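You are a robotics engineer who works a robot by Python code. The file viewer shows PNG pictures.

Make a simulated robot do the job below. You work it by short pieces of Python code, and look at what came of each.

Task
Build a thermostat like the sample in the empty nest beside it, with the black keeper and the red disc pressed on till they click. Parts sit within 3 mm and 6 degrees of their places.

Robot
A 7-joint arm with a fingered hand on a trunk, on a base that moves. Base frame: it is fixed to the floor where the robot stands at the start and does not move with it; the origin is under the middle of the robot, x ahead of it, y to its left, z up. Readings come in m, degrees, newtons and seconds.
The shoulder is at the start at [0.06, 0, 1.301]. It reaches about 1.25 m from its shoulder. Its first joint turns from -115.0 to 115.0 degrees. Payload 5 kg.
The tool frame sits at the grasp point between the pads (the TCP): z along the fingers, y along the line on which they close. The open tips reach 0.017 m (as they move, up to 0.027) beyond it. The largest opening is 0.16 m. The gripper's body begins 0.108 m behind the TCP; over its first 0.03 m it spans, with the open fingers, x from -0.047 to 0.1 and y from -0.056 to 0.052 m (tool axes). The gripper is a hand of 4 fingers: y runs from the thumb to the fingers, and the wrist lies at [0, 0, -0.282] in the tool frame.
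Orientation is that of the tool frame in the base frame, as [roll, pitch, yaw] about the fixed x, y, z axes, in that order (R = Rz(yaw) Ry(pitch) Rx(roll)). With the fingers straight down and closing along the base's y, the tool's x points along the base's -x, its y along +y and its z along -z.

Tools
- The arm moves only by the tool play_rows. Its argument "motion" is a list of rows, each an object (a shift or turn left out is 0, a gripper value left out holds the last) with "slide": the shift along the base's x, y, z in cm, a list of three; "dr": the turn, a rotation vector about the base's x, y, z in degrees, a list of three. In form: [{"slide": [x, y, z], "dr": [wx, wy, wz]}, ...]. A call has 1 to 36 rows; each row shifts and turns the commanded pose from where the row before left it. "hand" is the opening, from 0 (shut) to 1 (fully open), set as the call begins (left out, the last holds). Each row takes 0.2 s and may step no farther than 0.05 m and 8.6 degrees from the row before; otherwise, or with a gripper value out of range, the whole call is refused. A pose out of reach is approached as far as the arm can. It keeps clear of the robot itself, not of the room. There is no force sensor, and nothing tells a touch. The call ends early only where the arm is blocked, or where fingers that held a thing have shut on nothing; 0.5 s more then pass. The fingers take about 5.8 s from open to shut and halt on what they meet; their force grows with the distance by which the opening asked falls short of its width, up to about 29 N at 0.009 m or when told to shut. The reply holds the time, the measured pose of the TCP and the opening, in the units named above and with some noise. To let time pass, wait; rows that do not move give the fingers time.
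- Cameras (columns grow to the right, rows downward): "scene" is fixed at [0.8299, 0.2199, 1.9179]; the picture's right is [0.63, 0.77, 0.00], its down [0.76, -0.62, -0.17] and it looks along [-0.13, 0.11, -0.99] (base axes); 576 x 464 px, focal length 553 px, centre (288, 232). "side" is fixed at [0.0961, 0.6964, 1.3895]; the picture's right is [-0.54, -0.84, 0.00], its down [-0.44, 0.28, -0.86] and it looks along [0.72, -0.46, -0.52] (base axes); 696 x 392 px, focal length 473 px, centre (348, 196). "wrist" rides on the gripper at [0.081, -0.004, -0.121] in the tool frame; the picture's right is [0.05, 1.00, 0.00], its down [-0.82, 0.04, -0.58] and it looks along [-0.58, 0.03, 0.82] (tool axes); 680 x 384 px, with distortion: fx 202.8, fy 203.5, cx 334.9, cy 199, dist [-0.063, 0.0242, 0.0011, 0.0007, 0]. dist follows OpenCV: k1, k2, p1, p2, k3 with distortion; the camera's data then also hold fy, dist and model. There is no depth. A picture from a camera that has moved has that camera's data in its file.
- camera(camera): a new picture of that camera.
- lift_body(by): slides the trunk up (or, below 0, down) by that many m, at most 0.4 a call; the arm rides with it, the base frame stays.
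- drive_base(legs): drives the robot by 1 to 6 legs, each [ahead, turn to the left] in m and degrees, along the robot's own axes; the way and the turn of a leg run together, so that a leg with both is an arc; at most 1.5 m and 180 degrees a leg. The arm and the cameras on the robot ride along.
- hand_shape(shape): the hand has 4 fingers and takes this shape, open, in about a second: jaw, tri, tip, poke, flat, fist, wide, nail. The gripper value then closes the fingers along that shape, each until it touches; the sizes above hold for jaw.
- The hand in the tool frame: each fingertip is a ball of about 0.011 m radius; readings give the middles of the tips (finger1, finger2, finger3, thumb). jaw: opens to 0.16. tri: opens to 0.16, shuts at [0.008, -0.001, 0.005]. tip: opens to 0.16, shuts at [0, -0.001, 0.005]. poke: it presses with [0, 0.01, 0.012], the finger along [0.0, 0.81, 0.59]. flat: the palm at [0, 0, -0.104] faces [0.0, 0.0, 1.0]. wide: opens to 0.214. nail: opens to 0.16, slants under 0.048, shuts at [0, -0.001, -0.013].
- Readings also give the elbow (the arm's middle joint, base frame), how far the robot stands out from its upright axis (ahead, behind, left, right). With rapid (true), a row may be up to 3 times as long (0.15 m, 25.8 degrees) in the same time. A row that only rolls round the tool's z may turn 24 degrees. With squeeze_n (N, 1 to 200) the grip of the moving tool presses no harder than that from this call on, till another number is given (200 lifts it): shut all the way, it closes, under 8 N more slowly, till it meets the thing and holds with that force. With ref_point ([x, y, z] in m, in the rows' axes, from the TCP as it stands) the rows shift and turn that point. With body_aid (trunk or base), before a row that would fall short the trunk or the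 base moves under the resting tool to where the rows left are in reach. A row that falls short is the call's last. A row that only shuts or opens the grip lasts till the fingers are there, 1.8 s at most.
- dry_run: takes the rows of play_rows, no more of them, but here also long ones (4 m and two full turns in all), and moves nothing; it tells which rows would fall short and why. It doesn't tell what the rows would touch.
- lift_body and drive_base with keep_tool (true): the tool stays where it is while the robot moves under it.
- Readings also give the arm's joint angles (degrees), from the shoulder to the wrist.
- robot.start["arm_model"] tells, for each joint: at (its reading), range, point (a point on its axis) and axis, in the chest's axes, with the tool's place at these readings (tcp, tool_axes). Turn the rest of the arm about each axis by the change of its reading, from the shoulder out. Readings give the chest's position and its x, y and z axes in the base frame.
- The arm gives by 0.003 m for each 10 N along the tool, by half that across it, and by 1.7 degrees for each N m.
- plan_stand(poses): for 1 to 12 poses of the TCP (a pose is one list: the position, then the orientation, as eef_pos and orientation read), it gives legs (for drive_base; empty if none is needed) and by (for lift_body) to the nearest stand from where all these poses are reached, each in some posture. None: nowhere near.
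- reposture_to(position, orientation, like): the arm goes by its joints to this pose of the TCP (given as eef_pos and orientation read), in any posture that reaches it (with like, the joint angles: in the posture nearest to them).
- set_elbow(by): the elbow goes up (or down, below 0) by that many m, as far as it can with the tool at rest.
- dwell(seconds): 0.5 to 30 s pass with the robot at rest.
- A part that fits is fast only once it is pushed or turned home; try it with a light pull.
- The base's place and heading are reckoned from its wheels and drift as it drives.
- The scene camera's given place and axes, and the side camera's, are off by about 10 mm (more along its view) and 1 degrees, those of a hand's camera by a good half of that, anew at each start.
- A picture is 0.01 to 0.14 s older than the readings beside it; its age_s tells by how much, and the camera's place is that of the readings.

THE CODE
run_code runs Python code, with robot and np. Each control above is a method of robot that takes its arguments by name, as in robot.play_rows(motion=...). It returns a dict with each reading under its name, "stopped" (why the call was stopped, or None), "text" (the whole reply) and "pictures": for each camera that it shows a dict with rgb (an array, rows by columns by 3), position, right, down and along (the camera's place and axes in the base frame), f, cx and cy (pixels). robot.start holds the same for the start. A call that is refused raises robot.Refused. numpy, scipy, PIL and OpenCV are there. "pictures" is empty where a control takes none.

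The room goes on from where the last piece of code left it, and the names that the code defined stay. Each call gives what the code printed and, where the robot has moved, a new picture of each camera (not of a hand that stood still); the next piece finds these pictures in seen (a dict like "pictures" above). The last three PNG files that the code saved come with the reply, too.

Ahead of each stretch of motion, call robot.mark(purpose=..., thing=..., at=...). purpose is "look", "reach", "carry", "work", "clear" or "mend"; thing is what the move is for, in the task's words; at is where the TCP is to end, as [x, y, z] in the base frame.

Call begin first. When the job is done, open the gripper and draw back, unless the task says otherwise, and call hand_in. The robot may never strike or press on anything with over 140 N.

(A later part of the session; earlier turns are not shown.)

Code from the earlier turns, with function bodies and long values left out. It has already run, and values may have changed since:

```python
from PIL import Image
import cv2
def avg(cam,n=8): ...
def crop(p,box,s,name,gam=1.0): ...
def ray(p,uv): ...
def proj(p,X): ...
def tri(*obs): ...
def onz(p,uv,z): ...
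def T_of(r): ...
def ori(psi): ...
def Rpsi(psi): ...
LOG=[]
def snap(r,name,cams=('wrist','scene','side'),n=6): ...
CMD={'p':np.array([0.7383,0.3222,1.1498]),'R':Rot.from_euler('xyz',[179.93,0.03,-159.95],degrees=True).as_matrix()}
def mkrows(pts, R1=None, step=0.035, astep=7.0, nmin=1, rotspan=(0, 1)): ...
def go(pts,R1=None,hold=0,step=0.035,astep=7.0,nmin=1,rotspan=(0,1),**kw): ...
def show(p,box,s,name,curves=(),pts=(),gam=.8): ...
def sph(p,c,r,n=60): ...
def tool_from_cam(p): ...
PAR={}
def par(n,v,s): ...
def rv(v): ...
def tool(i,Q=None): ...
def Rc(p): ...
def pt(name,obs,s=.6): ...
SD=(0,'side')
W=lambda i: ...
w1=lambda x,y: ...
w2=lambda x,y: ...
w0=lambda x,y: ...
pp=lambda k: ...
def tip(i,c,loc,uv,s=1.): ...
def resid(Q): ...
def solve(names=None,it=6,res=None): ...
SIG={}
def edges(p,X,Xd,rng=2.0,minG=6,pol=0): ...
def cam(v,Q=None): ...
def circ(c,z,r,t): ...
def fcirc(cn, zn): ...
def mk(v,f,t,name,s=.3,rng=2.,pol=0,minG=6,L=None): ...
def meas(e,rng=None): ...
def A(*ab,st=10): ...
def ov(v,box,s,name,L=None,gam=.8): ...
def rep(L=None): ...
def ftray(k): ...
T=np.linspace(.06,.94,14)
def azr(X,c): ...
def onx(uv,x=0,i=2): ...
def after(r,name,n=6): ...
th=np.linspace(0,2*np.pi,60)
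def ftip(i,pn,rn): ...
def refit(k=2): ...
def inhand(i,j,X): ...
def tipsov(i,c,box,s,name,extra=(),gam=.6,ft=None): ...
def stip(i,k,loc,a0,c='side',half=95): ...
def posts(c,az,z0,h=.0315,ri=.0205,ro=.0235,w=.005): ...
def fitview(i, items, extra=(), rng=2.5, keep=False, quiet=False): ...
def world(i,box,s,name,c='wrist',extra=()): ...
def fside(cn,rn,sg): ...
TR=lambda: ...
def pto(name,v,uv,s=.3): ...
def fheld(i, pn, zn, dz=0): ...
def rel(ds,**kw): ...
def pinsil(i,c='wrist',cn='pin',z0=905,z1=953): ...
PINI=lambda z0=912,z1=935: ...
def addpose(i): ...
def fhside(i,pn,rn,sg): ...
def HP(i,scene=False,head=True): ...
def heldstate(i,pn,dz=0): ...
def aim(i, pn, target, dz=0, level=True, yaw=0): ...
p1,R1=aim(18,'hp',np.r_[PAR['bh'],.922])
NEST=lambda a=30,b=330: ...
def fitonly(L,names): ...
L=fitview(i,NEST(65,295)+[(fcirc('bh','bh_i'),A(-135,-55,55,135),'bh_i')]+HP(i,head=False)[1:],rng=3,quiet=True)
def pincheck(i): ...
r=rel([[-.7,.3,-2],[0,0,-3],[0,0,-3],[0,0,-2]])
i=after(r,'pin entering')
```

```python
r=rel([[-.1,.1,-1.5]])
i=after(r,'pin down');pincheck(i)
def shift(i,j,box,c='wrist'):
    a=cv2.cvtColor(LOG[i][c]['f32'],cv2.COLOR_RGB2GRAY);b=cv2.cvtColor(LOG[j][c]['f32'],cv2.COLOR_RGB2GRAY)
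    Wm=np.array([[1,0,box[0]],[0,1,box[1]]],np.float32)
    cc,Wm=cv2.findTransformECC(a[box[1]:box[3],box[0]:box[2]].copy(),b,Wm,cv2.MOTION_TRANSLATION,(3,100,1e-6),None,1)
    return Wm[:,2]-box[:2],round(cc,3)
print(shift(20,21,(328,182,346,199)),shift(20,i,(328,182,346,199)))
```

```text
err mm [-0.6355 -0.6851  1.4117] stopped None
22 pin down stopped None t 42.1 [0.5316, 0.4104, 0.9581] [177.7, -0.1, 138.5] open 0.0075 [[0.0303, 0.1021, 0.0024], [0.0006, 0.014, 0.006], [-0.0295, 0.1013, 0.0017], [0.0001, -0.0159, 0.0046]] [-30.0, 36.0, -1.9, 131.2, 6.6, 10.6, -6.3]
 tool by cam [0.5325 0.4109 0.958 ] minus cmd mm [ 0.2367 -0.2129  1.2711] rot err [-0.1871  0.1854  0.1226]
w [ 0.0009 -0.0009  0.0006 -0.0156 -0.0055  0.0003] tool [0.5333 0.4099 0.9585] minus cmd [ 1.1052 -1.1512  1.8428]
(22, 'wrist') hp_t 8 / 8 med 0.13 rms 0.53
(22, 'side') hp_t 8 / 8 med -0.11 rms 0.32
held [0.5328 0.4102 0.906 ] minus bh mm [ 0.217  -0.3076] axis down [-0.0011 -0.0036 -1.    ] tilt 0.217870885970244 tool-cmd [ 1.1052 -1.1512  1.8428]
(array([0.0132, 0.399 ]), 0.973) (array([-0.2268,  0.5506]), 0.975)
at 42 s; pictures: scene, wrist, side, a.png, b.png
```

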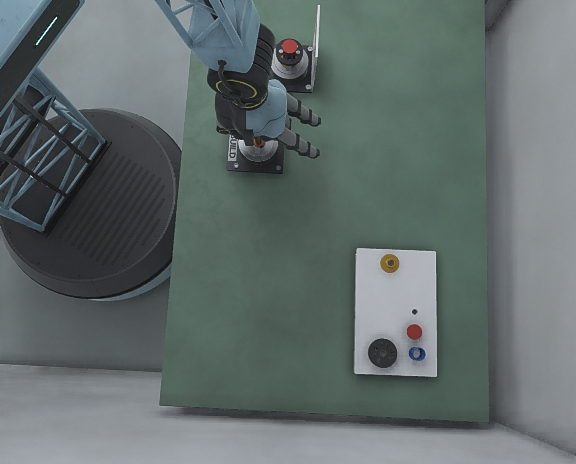

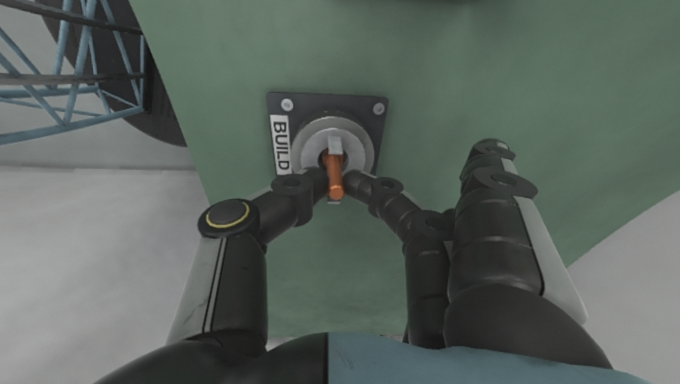

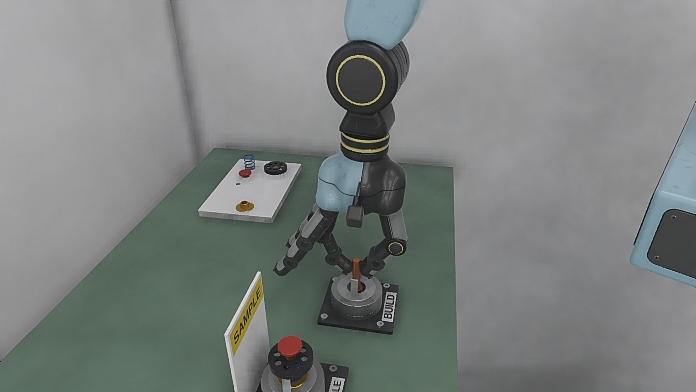

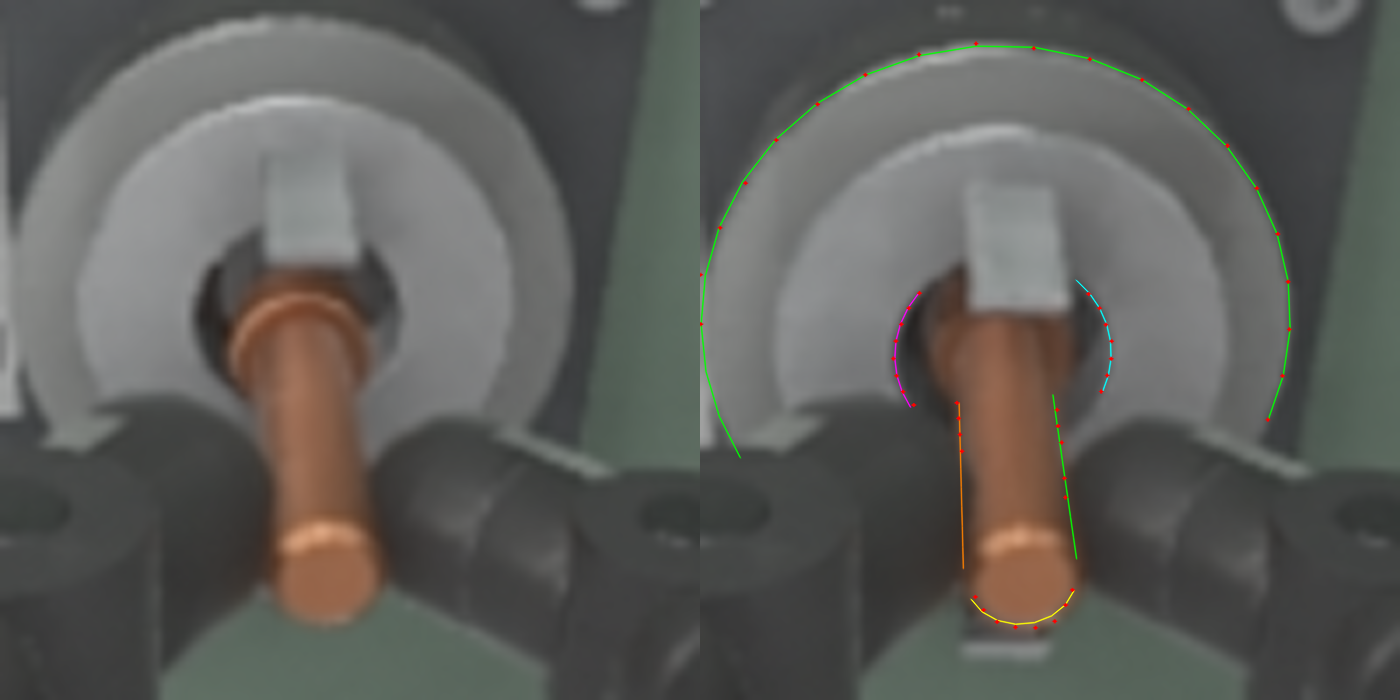

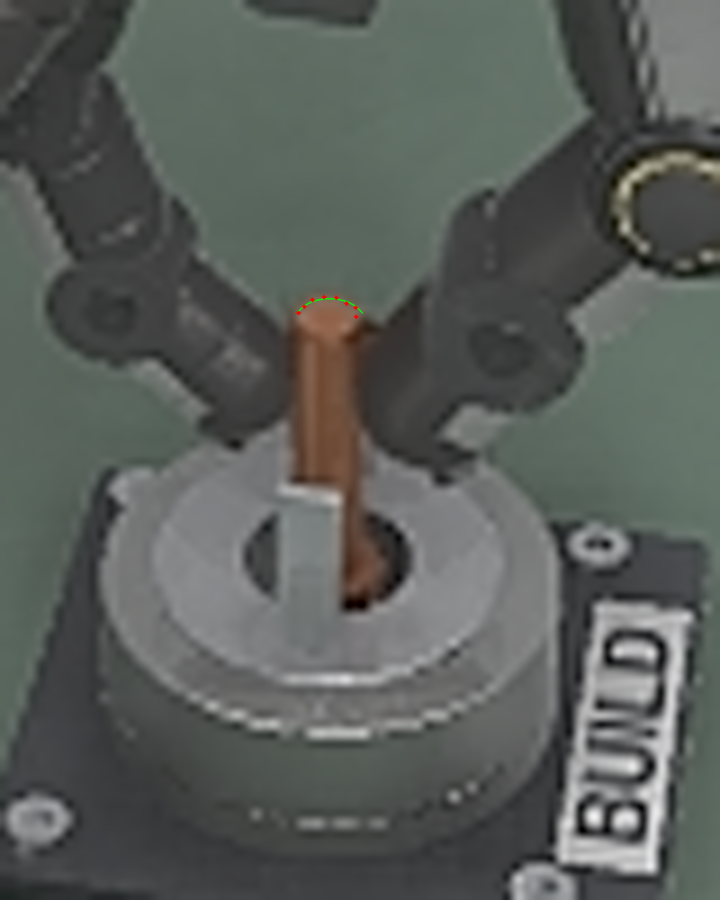

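```python
robot.mark(purpose='clear',thing='copper pin',at=[0.55,0.415,1.005])
r=rel([[0,0,.7],[0,0,.7],[0,0,.3],[0,0,.3]],hand=.026/.16);print(r['opening'])
r=go([CMD['p']+[0,0,.036],[0.57,0.416,1.012]],Rpsi(48.4),step=.025,rotspan=(.3,1))
i=after(r,'clear of pin')
r=robot.hand_shape(shape='nail');print(r['text'])
i=after(r,'nail open')
world(i,(230,10,460,200),5,'a.png',extra=[circ(PAR['bh'],.9665,.0055,th),circ(PAR['bh'],.9168,.0085,th)]);
world(i,(300,220,420,340),8,'b.png','side',extra=[circ(PAR['bh'],.9665,.0055,th)]);
```

```text
err mm [-0.0355  0.1149  0.9117] stopped None
0.0243
rows 4 err mm [-0.4 -1.5 -0.6] stopped None
23 clear of pin stopped None t 45.4 [0.5696, 0.4145, 1.0114] [179.8, 0.0, 138.5] open 0.0245 [[0.0298, 0.1249, -0.0153], [0.0003, 0.0239, 0.0063], [-0.0299, 0.1253, -0.0147], [-0.0008, -0.0257, 0.0045]] [-28.6, 31.6, -3.5, 126.1, 4.9, 22.4, -7.4]
 tool by cam [0.5699 0.4157 1.0111] minus cmd mm [-0.1185 -0.2751 -0.8924] rot err [-0.0109 -0.0891  0.092 ]
time: 46.3
eef_pos: [0.57, 0.4146, 1.0114]
orientation: [179.8, 0.0, 138.5]
opening: 0.1588
shape: nail
fingertips: [[0.0298, 0.1249, -0.0153], [0.0002, 0.0888, 0.008], [-0.0299, 0.1253, -0.0147], [-0.0002, -0.0902, 0.0048]]
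joint angles: [-28.6, 31.6, -3.5, 126.1, 4.9, 22.3, -7.4]
elbow: [0.4096, 0.2711, 1.7045]
trunk travel left (down, up): [-0.656, 0.334]
robot x, y, heading: [0.1573, 0.0239, 20.3]
stands out: [0.666, 0.31, 0.35, 0.35]
chest position: [0.1552, 0.0284, 1.3015]
chest axes: [[0.9393, 0.343, -0.0001], [-0.343, 0.9393, -0.0002], [0.0, 0.0002, 1.0]]
24 nail open stopped None t 46.3 [0.57, 0.4146, 1.0114] [179.8, 0.0, 138.5] open 0.1588 [[0.0298, 0.1249, -0.0153], [0.0002, 0.0888, 0.008], [-0.0299, 0.1253, -0.0147], [-0.0002, -0.0902, 0.0048]] [-28.6, 31.6, -3.5, 126.1, 4.9, 22.3, -7.4]
 tool by cam [0.5702 0.4158 1.011 ] minus cmd mm [ 0.2256 -0.1761 -1.0164] rot err [-0.0148 -0.155   0.0983]
at 46 s; pictures: scene, wrist, side, a.png, b.png
```

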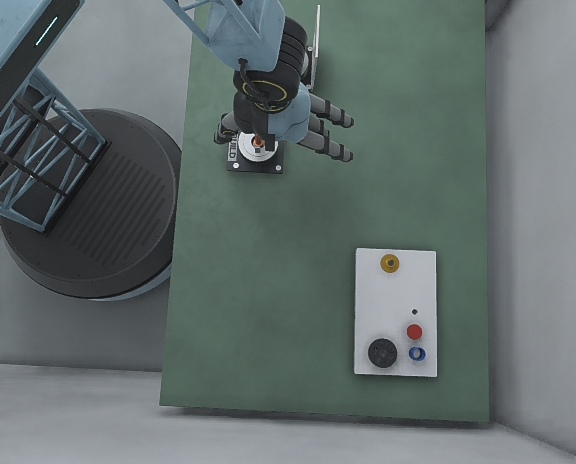

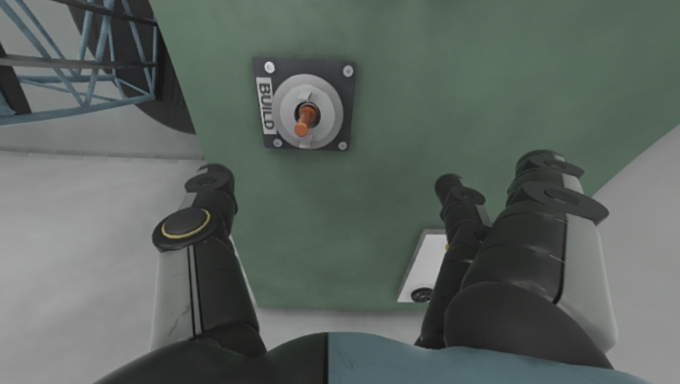

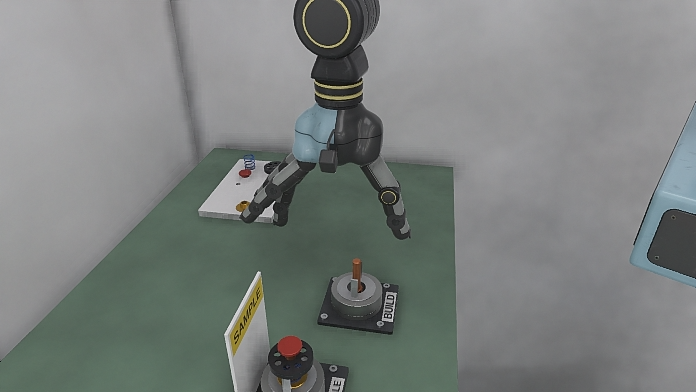

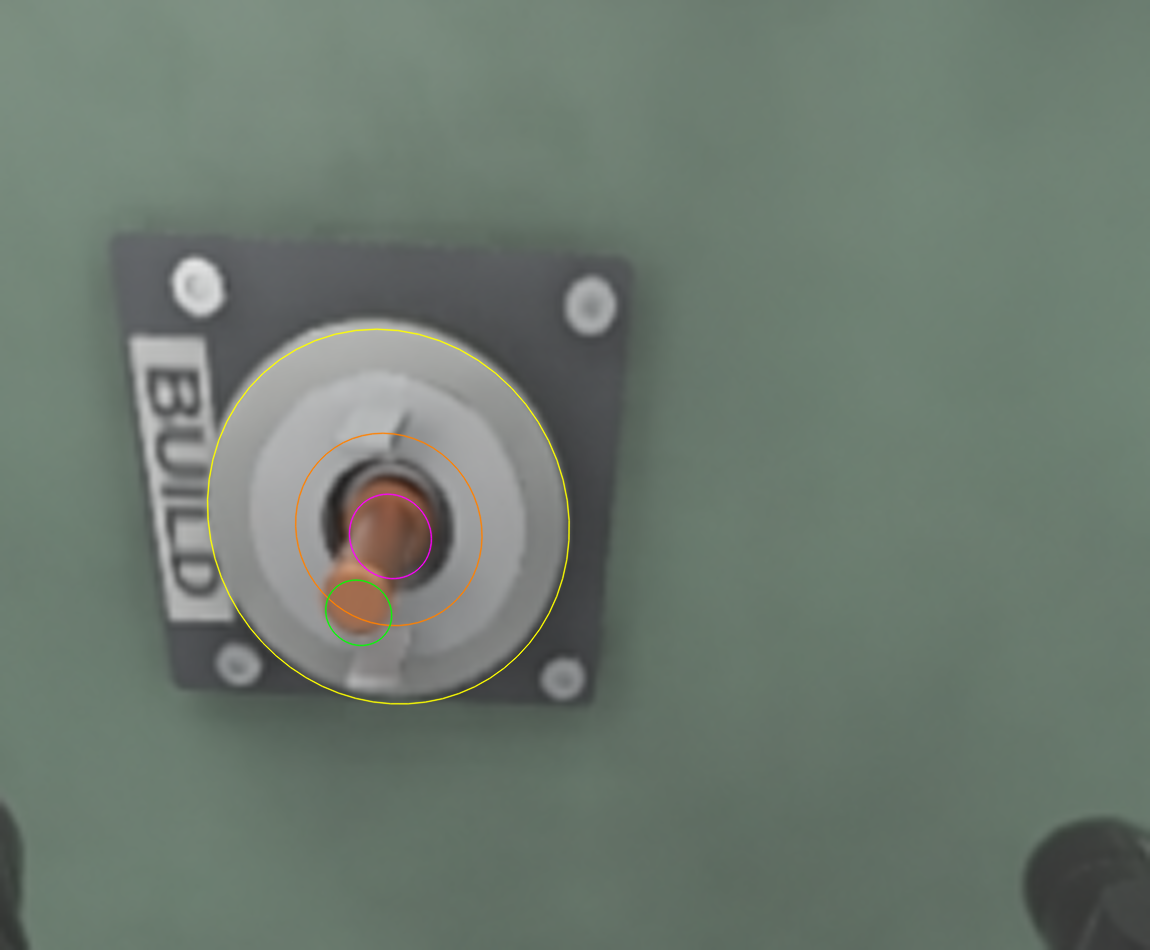

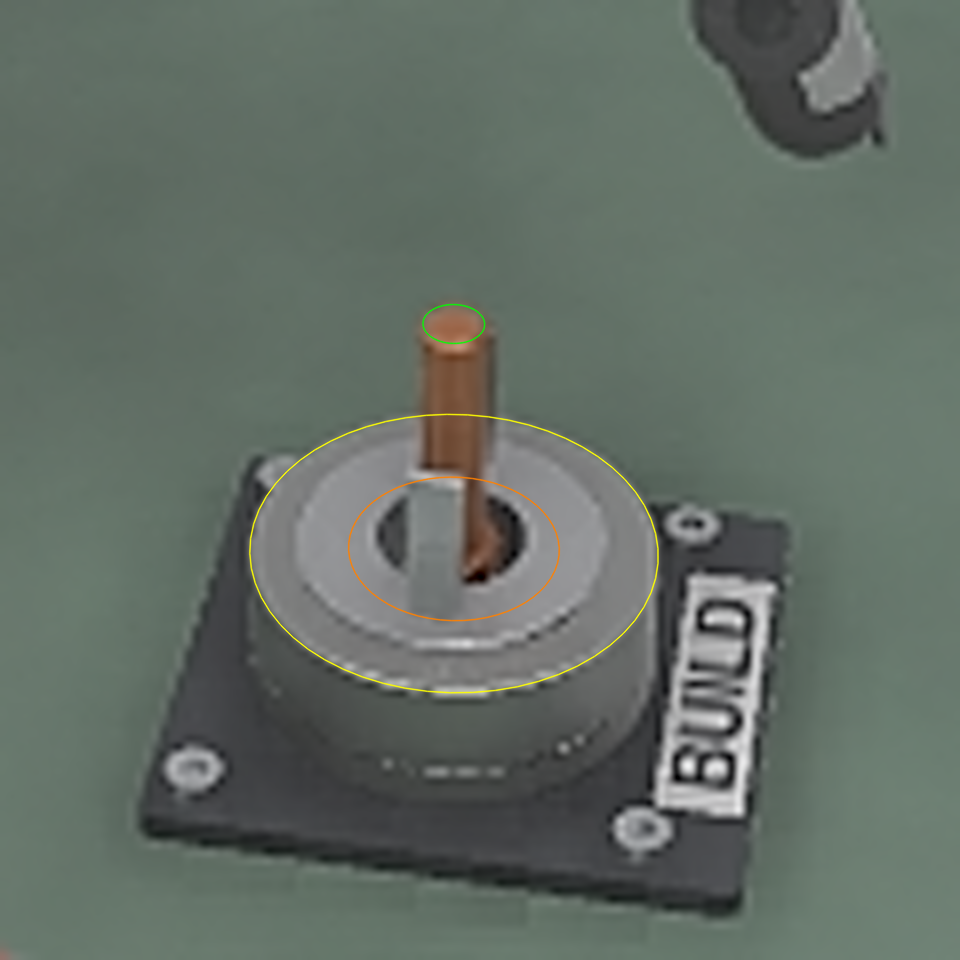

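```python
par('bp',PAR['bh'],1);par('bp_t',[.9665,PAR['pin_t'][1]],[.0005,.0001])
L=fitview(24,NEST(0,350)+[(fcirc('bh','bh_i'),A(-145,-45,45,145),'bh_i'),(fcirc('bp','bp_t'),A(-80,80,st=16),'bp_t'),(fcirc('bp','bp_t'),A(-80,80,st=20),'bp_t',(24,'side'))]+[(fside('bp','prs',s),np.linspace(945,963,7),'bp_s',(24,'side')) for s in (1,-1)],['bp','bp_t','prs'],rng=3)
print(PAR['bh'],PAR['brass'],PAR['brass_t'],PAR['tray'])
robot.mark(purpose='reach',thing='brass valve',at=[0.865,0.459,0.897])
r=go([[0.83,0.455,0.985],np.r_[PAR['brass'],0.945]],step=.04,hand=.059/.16,nmin=19)
i=after(r,'over brass')
world(i,(200,70,500,260),4,'a.png');tipsov(i,'side',(160,110,310,230),8,'b.png');
```

```text
(24, 'wrist') nest_o 35 / 36 med -0.00 rms 0.24
(24, 'wrist') bh_i 22 / 22 med -0.05 rms 0.13
(24, 'wrist') bp_t 11 / 11 med -0.12 rms 0.30
(24, 'side') bp_t 9 / 9 med -0.03 rms 0.40
(24, 'side') bp_s 7 / 7 med 0.31 rms 0.40
(24, 'side') bp_s 7 / 7 med 0.40 rms 0.40
w [ 0.0013 -0.0006  0.0016  0.0838 -0.068   0.0018] tool [0.5715 0.4152 1.0126] minus cmd [ 1.5034 -0.7986  0.5902]
bp [0.5326 0.4097] [0.0002 0.0002]
bp_t [0.9656 0.0054] [0.0003 0.0001]
prs [0.0066] [0.0002]
[0.5325 0.4105] [0.8649 0.4591] [0.8942 0.0179] [ 0.9395  0.4108  0.8929 48.87    0.149   0.2297]
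rows 19 err mm [ 0.7222 -0.3362  1.1   ] stopped None
25 over brass stopped None t 50.7 [0.8656, 0.4588, 0.9461] [179.8, 0.0, 138.5] open 0.0592 [[0.0306, 0.1224, -0.0115], [-0.0001, 0.0401, -0.0031], [-0.0299, 0.1225, -0.0124], [0.001, -0.0424, -0.0046]] [-14.1, 55.7, -3.1, 83.2, 3.9, 41.1, -19.1]
 tool by cam [0.865  0.4604 0.9447] minus cmd mm [ 0.1277  1.3002 -0.2797] rot err [-0.0036 -0.1972  0.0883]
at 51 s; pictures: scene, wrist, side, a.png, b.png
```

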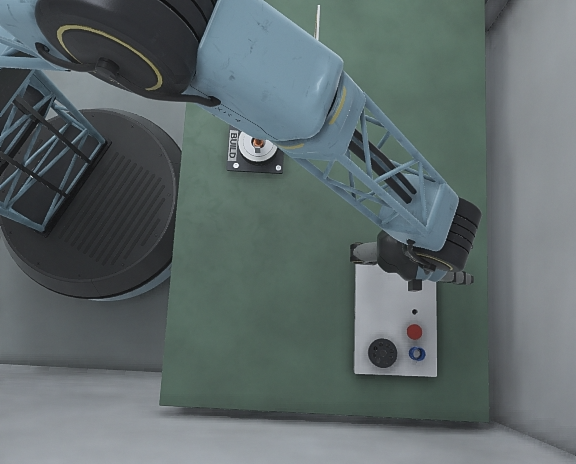

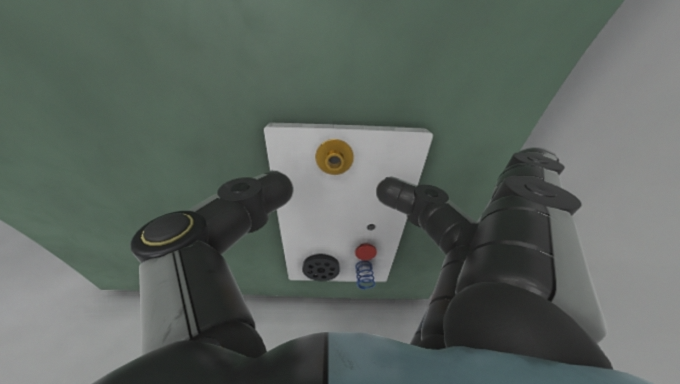

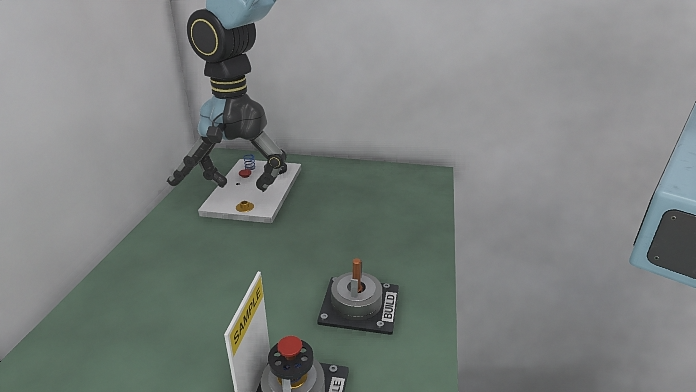

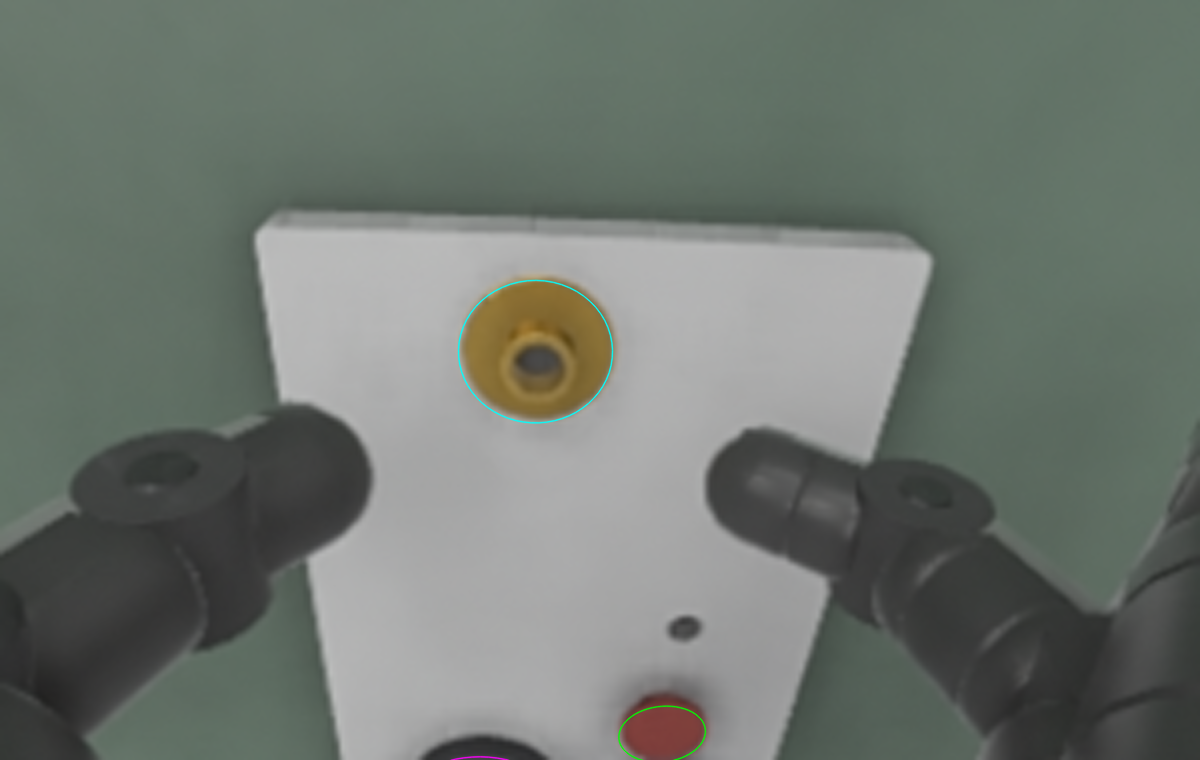

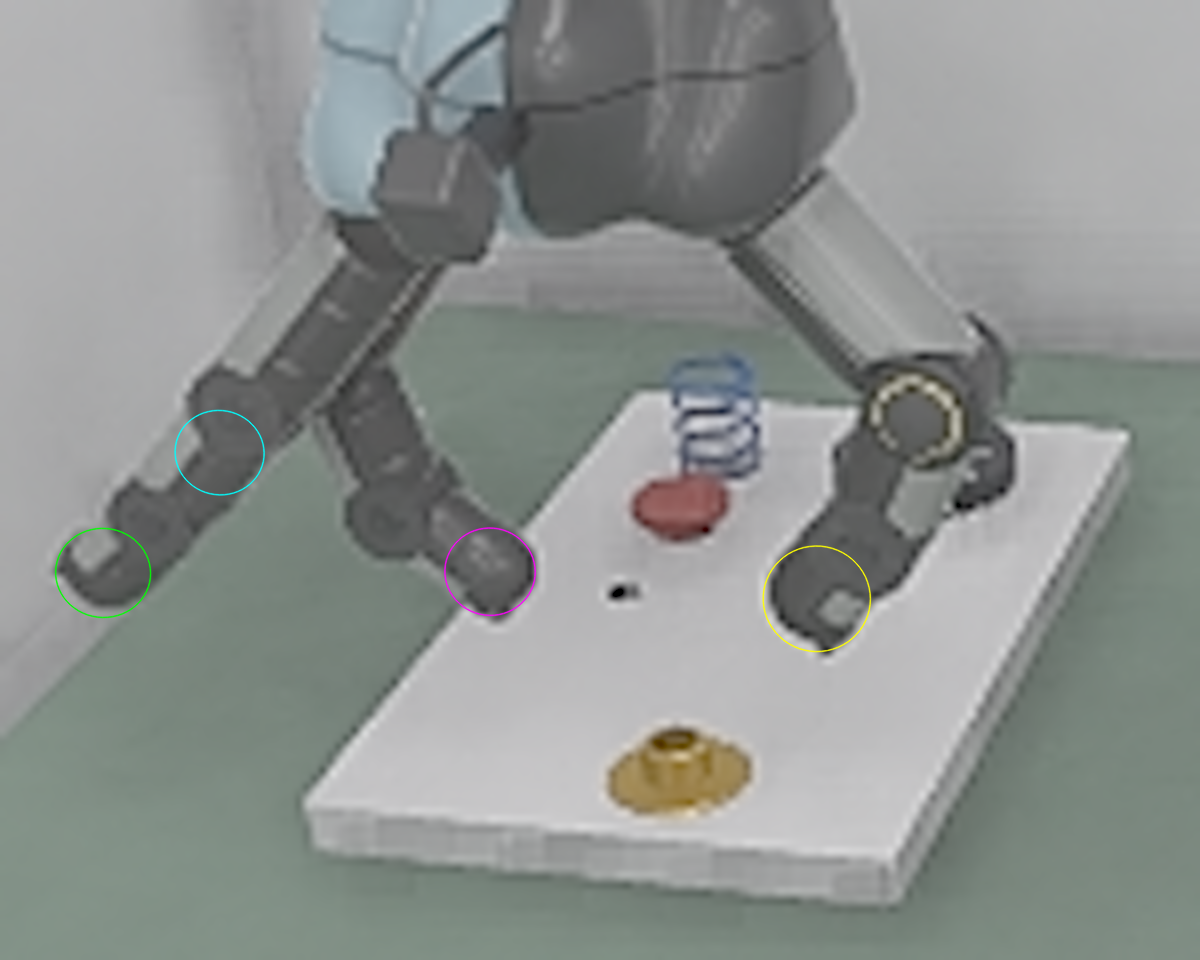

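```python
TRAY=lambda:[(ftray(1),T*.2,'tray1'),(ftray(2),.45+T*.1,'tray2'),(fcirc('red','red_t'),A(-90,90,st=15),'red'),(fcirc('keep','keep_b'),A(100,260),'keep_b')]
BR=lambda:[(fcirc('brass','brass_t'),A(-90,90,st=15),'brass_t'),(fcirc('brass','brass_b'),A(100,260,st=15),'brass_b')]
L=fitview(i,TRAY()+BR(),quiet=True)
par('hub_t',[.904,.0087],1);par('hub_i',[.904,.0062],1);L=[]
for vv in [W(25),W(15),W(3),W(8),W(14)]: mk(vv,fcirc('brass','hub_i'),A(-180,160,st=20),'hub_i',L=L)
mk(SD,fcirc('brass','hub_i'),A(100,260,st=20),'hub_i',L=L)
fitonly(L,['hub_i'])
t,R=tool(i);dxy=(PAR['brass']-t[:2])*.7
r=go([np.r_[CMD['p'][:2]+dxy,.912]],step=.012,hand=.045/.16)
i=after(r,'near brass')
L=fitview(i,TRAY()+BR(),quiet=True)
t,R=tool(i);print('brass in tool',R.T@(np.r_[PAR['brass'],PAR['tray'][2]]-t)*1000)
tipsov(i,'wrist',(230,110,440,240),6,'a.png');
a=tipsov(i,'side',(195,165,295,225),12,'b.png');b=show(cam((i,'side')),(195,165,295,225),12,'b.png',gam=.6);Image.fromarray(np.vstack([a,b])).save('b.png')
```

```text
w [ 0.0001 -0.0009  0.0005  0.1036  0.0744  0.0029] tool [0.8651 0.4595 0.9452] minus cmd [0.2361 0.3647 0.1986]
(25, 'wrist') hub_i 18 / 18 med -0.03 rms 0.24
(15, 'wrist') hub_i 11 / 18 med 0.04 rms 0.81
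(3, 'wrist') hub_i 18 / 18 med 0.16 rms 0.21
(8, 'wrist') hub_i 14 / 18 med -0.33 rms 0.78
(14, 'wrist') hub_i 18 / 18 med -0.01 rms 0.22
(0, 'side') hub_i 9 / 9 med -0.31 rms 0.36
hub_i [0.9039 0.006 ] [0.0001 0.    ]
rows 4 err mm [ 0.3875 -0.7809  0.3   ] stopped None
26 near brass stopped None t 52.0 [0.8651, 0.4581, 0.9123] [179.8, 0.0, 138.5] open 0.0461 [[0.0296, 0.1244, -0.0153], [-0.0006, 0.0323, -0.0107], [-0.0301, 0.1233, -0.0148], [-0.0002, -0.0348, -0.0145]] [-13.9, 58.4, -2.9, 82.6, 3.9, 39.0, -19.1]
 tool by cam [0.8646 0.4598 0.9122] minus cmd mm [-0.0775  0.9205  0.2404] rot err [-0.0524 -0.1762  0.0588]
w [ 0.0004 -0.0004 -0.0004  0.1964  0.101   0.0429] tool [0.8651 0.4594 0.9119] minus cmd [ 0.3657  0.5604 -0.1272]
brass in tool [-0.0651 -0.4135 18.9609]
at 52 s; pictures: scene, wrist, side, a.png, b.png
```

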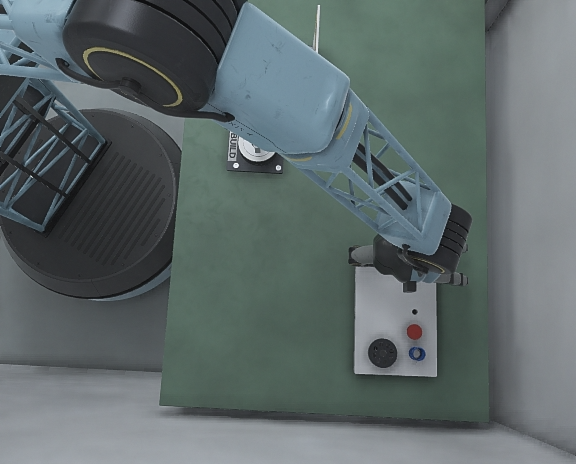

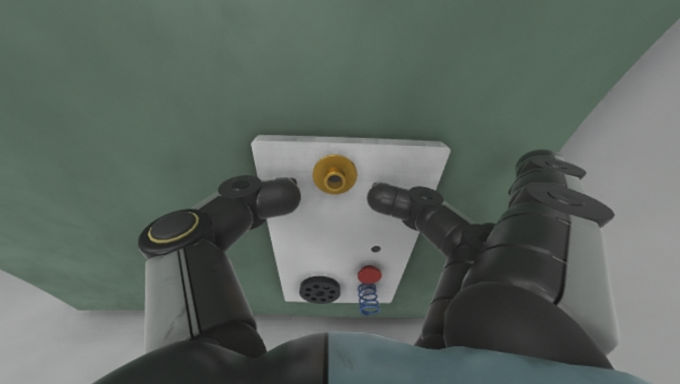

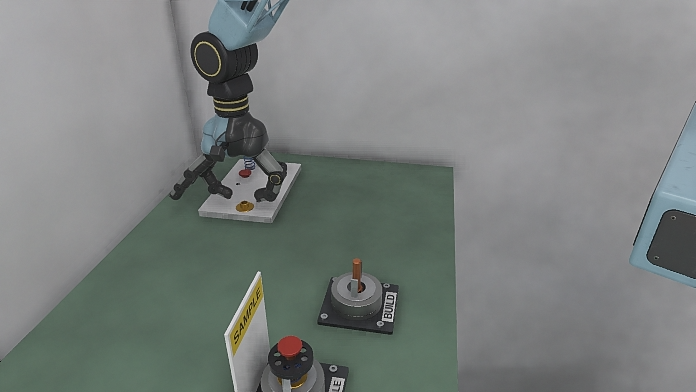

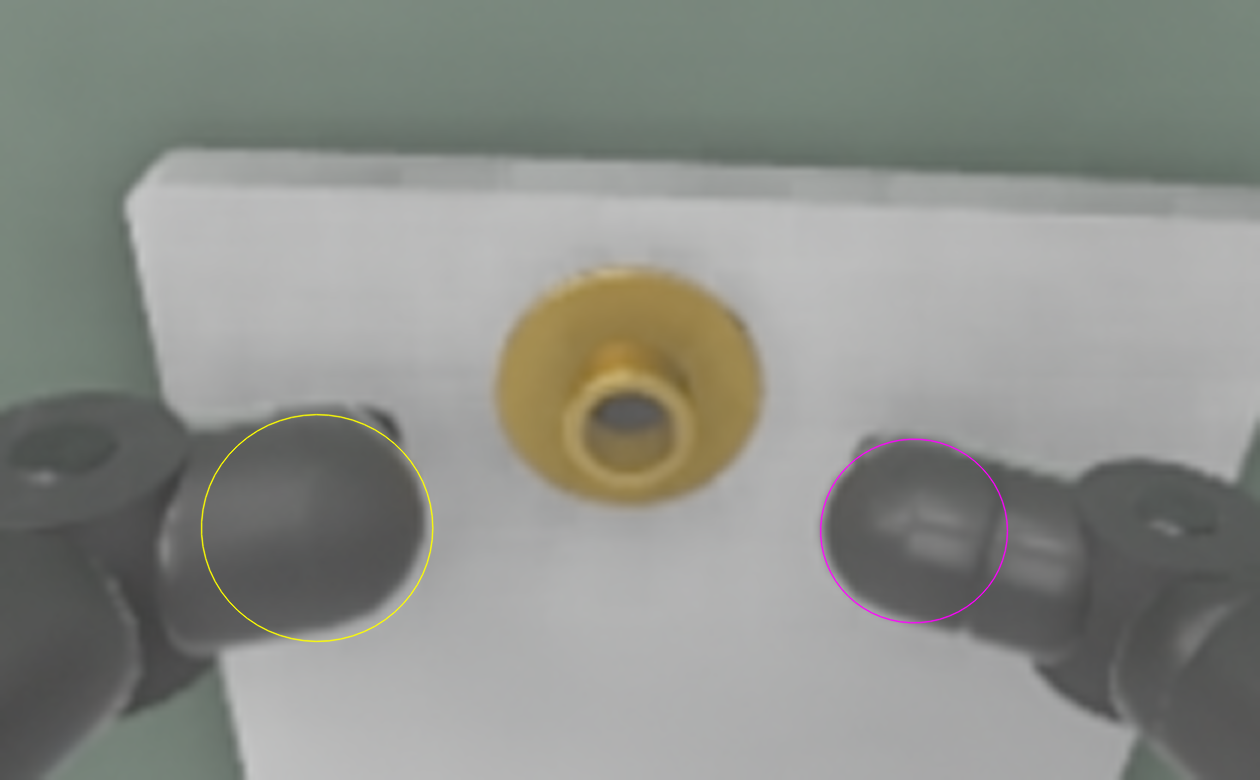

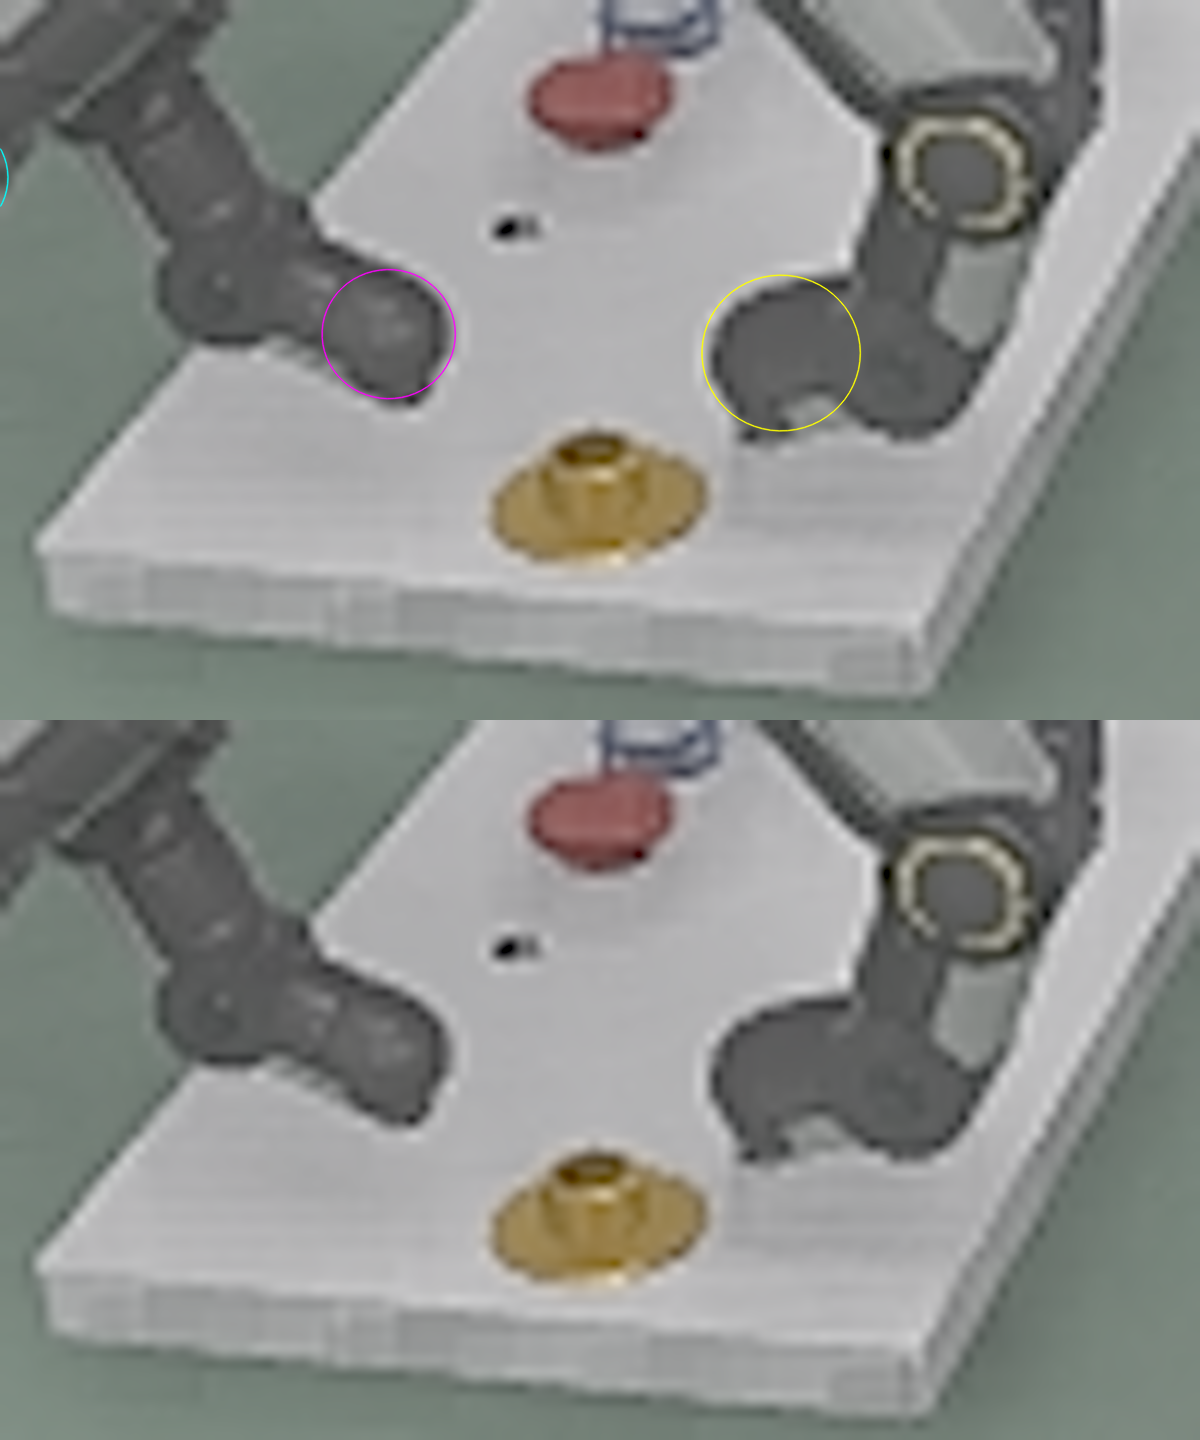

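```python
t,R=tool(26)
for n,a,b in [('thumb',(230+390/6,110+412/6),(195+742/12,165+437/12)),('finger',(230+862/6,110+437/6),(195+420/12,165+403/12))]:
    X,e=tri((cam(W(26)),a),(cam((26,'side')),b));print(n,R.T@(X-t)*1000,e,[onx(a,x,26) for x in (.005,.007,.009)])
r=rel([[0,0,-6],[0,0,-6],[0,0,-4],[0,0,-2],[0,0,-1.5]])
i=after(r,'nails on tray')
L=fitview(i,TRAY()+BR(),quiet=True)
t,R=tool(i);print('brass in tool',R.T@(np.r_[PAR['brass'],PAR['tray'][2]]-t)*1000)
show(cam(W(i)),(230,110,440,240),6,'a.png');show(cam((i,'side')),(195,165,295,225),12,'b.png',gam=.6);
```

```text
thumb [  6.8994 -28.8997  -1.8226] [np.float64(0.7), np.float64(0.7)] [array([  5.    , -29.2422,   2.3773]), array([  7.    , -28.5587,  -1.0235]), array([  9.    , -27.8753,  -4.4244])]
finger [ 6.2038 26.0646 -2.1668] [np.float64(0.7), np.float64(0.7)] [array([ 5.    , 27.3103,  0.4266]), array([ 7.    , 26.472 , -2.9218]), array([ 9.    , 25.6337, -6.2701])]
err mm [0.2875 1.1191 1.    ] stopped None
27 nails on tray stopped None t 53.4 [0.865, 0.46, 0.8935] [179.8, 0.0, 138.5] open 0.0466 [[0.0296, 0.1244, -0.0153], [-0.0001, 0.0331, -0.0126], [-0.0299, 0.1253, -0.015], [-0.0001, -0.0341, -0.0141]] [-13.8, 60.0, -2.7, 82.1, 3.9, 37.9, -19.1]
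 tool by cam [0.8651 0.4598 0.8933] minus cmd mm [0.3512 0.9497 0.7586] rot err [ 0.0043 -0.1476  0.1588]
w [-0.0003 -0.0008  0.0003  0.1262  0.0474 -0.023 ] tool [0.8648 0.459  0.8935] minus cmd [0.0597 0.1121 1.0493]
brass in tool [0.0155 0.1754 0.6391]
at 53 s; pictures: scene, wrist, side, a.png, b.png
```

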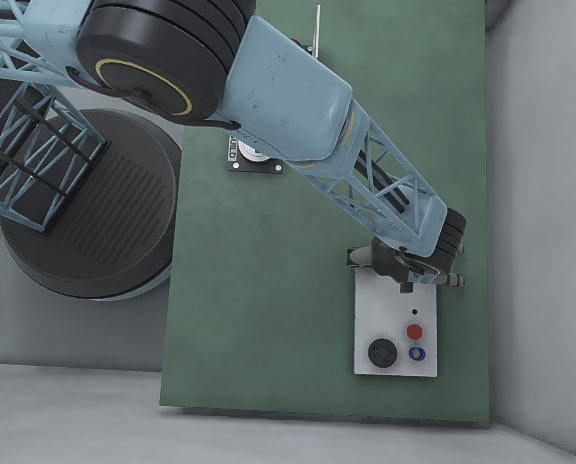

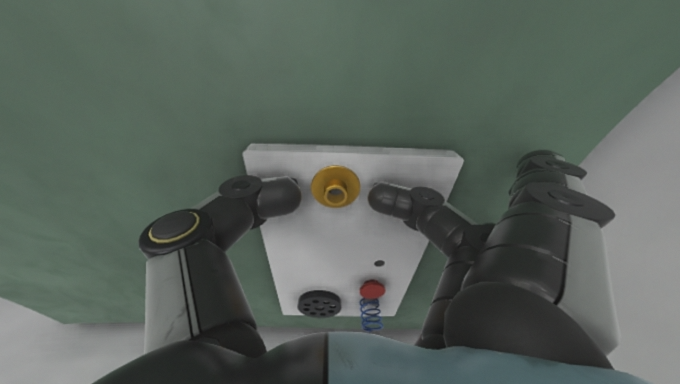

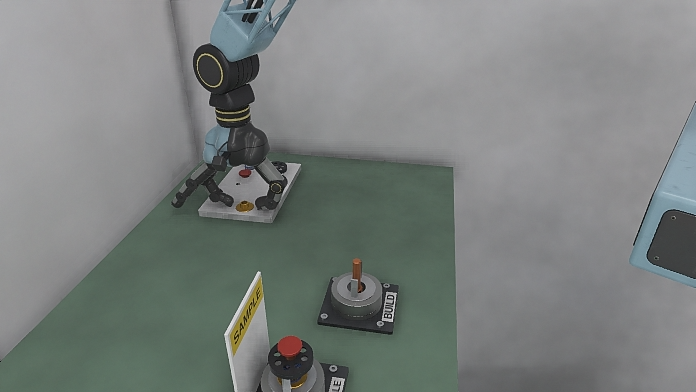

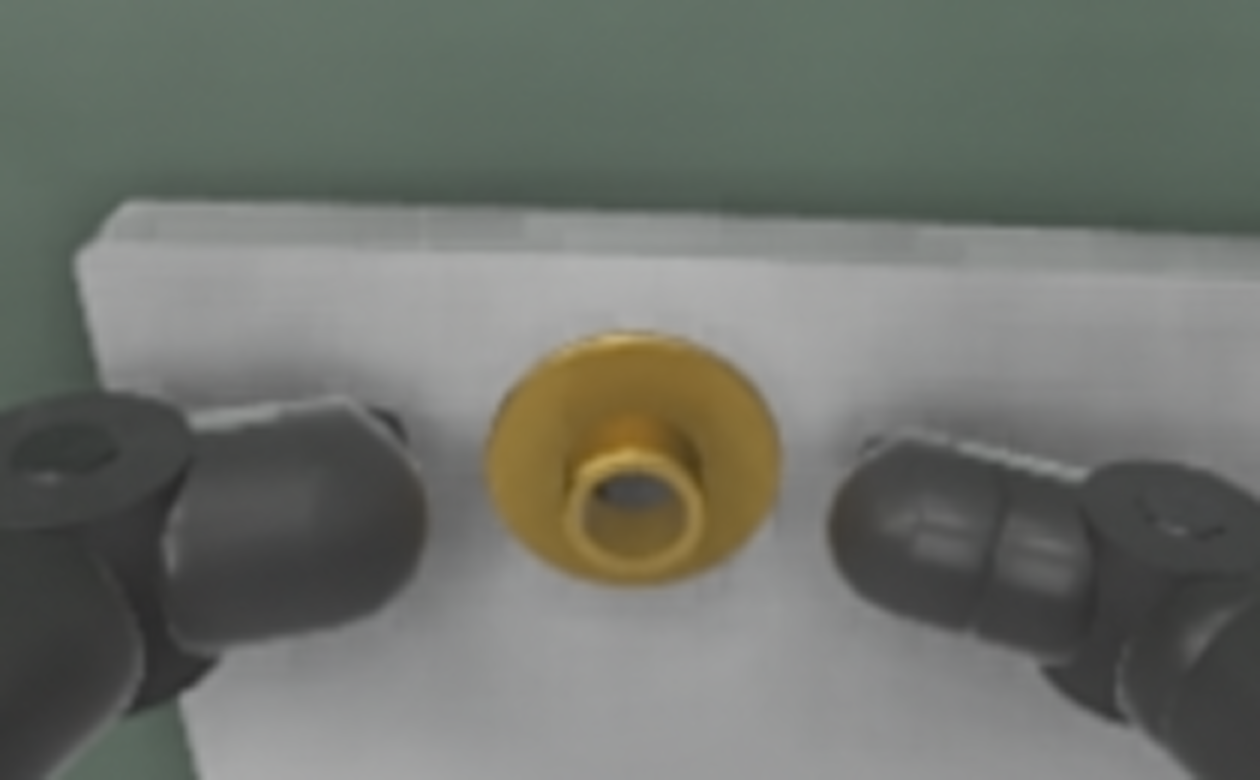

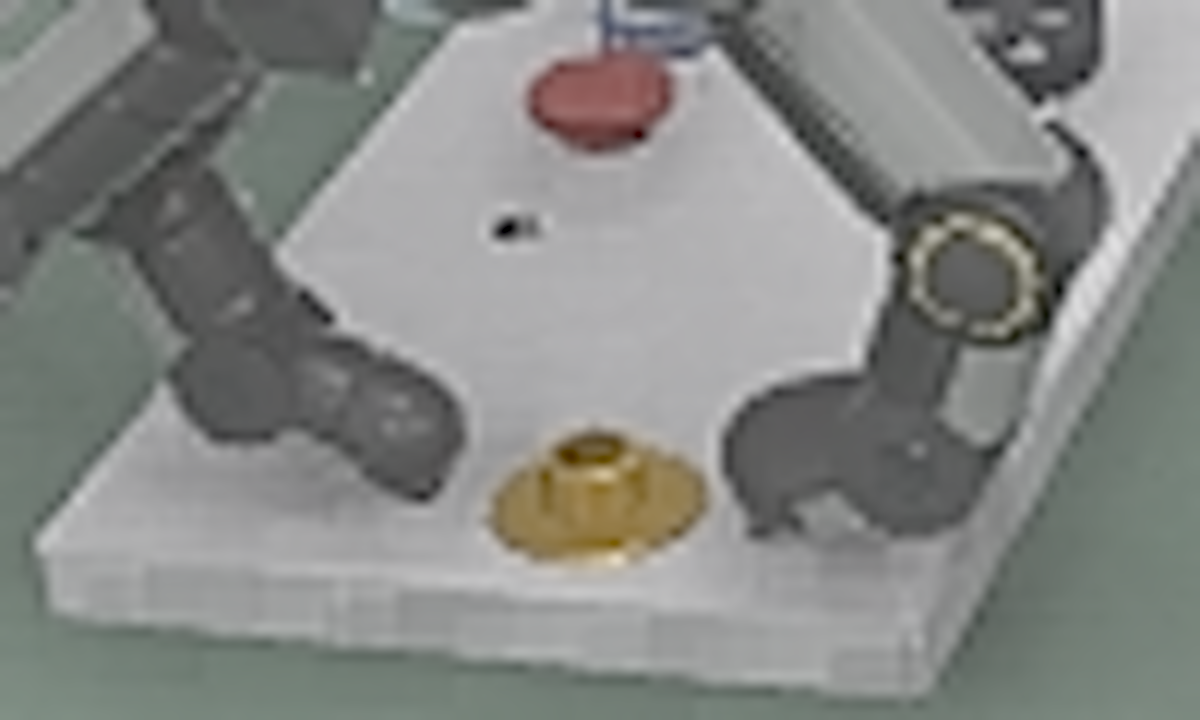

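```python
r=rel([[0,0,-.7]]+[[0,0,0]]*7,hand=0,squeeze_n=5)
i=after(r,'brass gripped')
world(i,(230,110,440,240),6,'a.png');show(cam((i,'side')),(195,165,295,225),12,'b.png',gam=.6);
```

```text
err mm [0.4875 1.4191 1.5   ] stopped None
28 brass gripped stopped None t 56.2 [0.8652, 0.4603, 0.8933] [179.8, 0.0, 138.5] open 0.0245 [[0.0303, 0.0996, 0.0021], [-0.0003, 0.0215, -0.0111], [-0.0307, 0.1001, 0.0017], [0.0005, -0.0283, -0.0136]] [-13.9, 60.1, -2.7, 82.0, 3.9, 38.0, -19.0]
 tool by cam [0.8653 0.4601 0.893 ] minus cmd mm [0.5869 1.1717 1.1577] rot err [-0.0302 -0.119   0.1541]
at 56 s; pictures: scene, wrist, side, a.png, b.png
```

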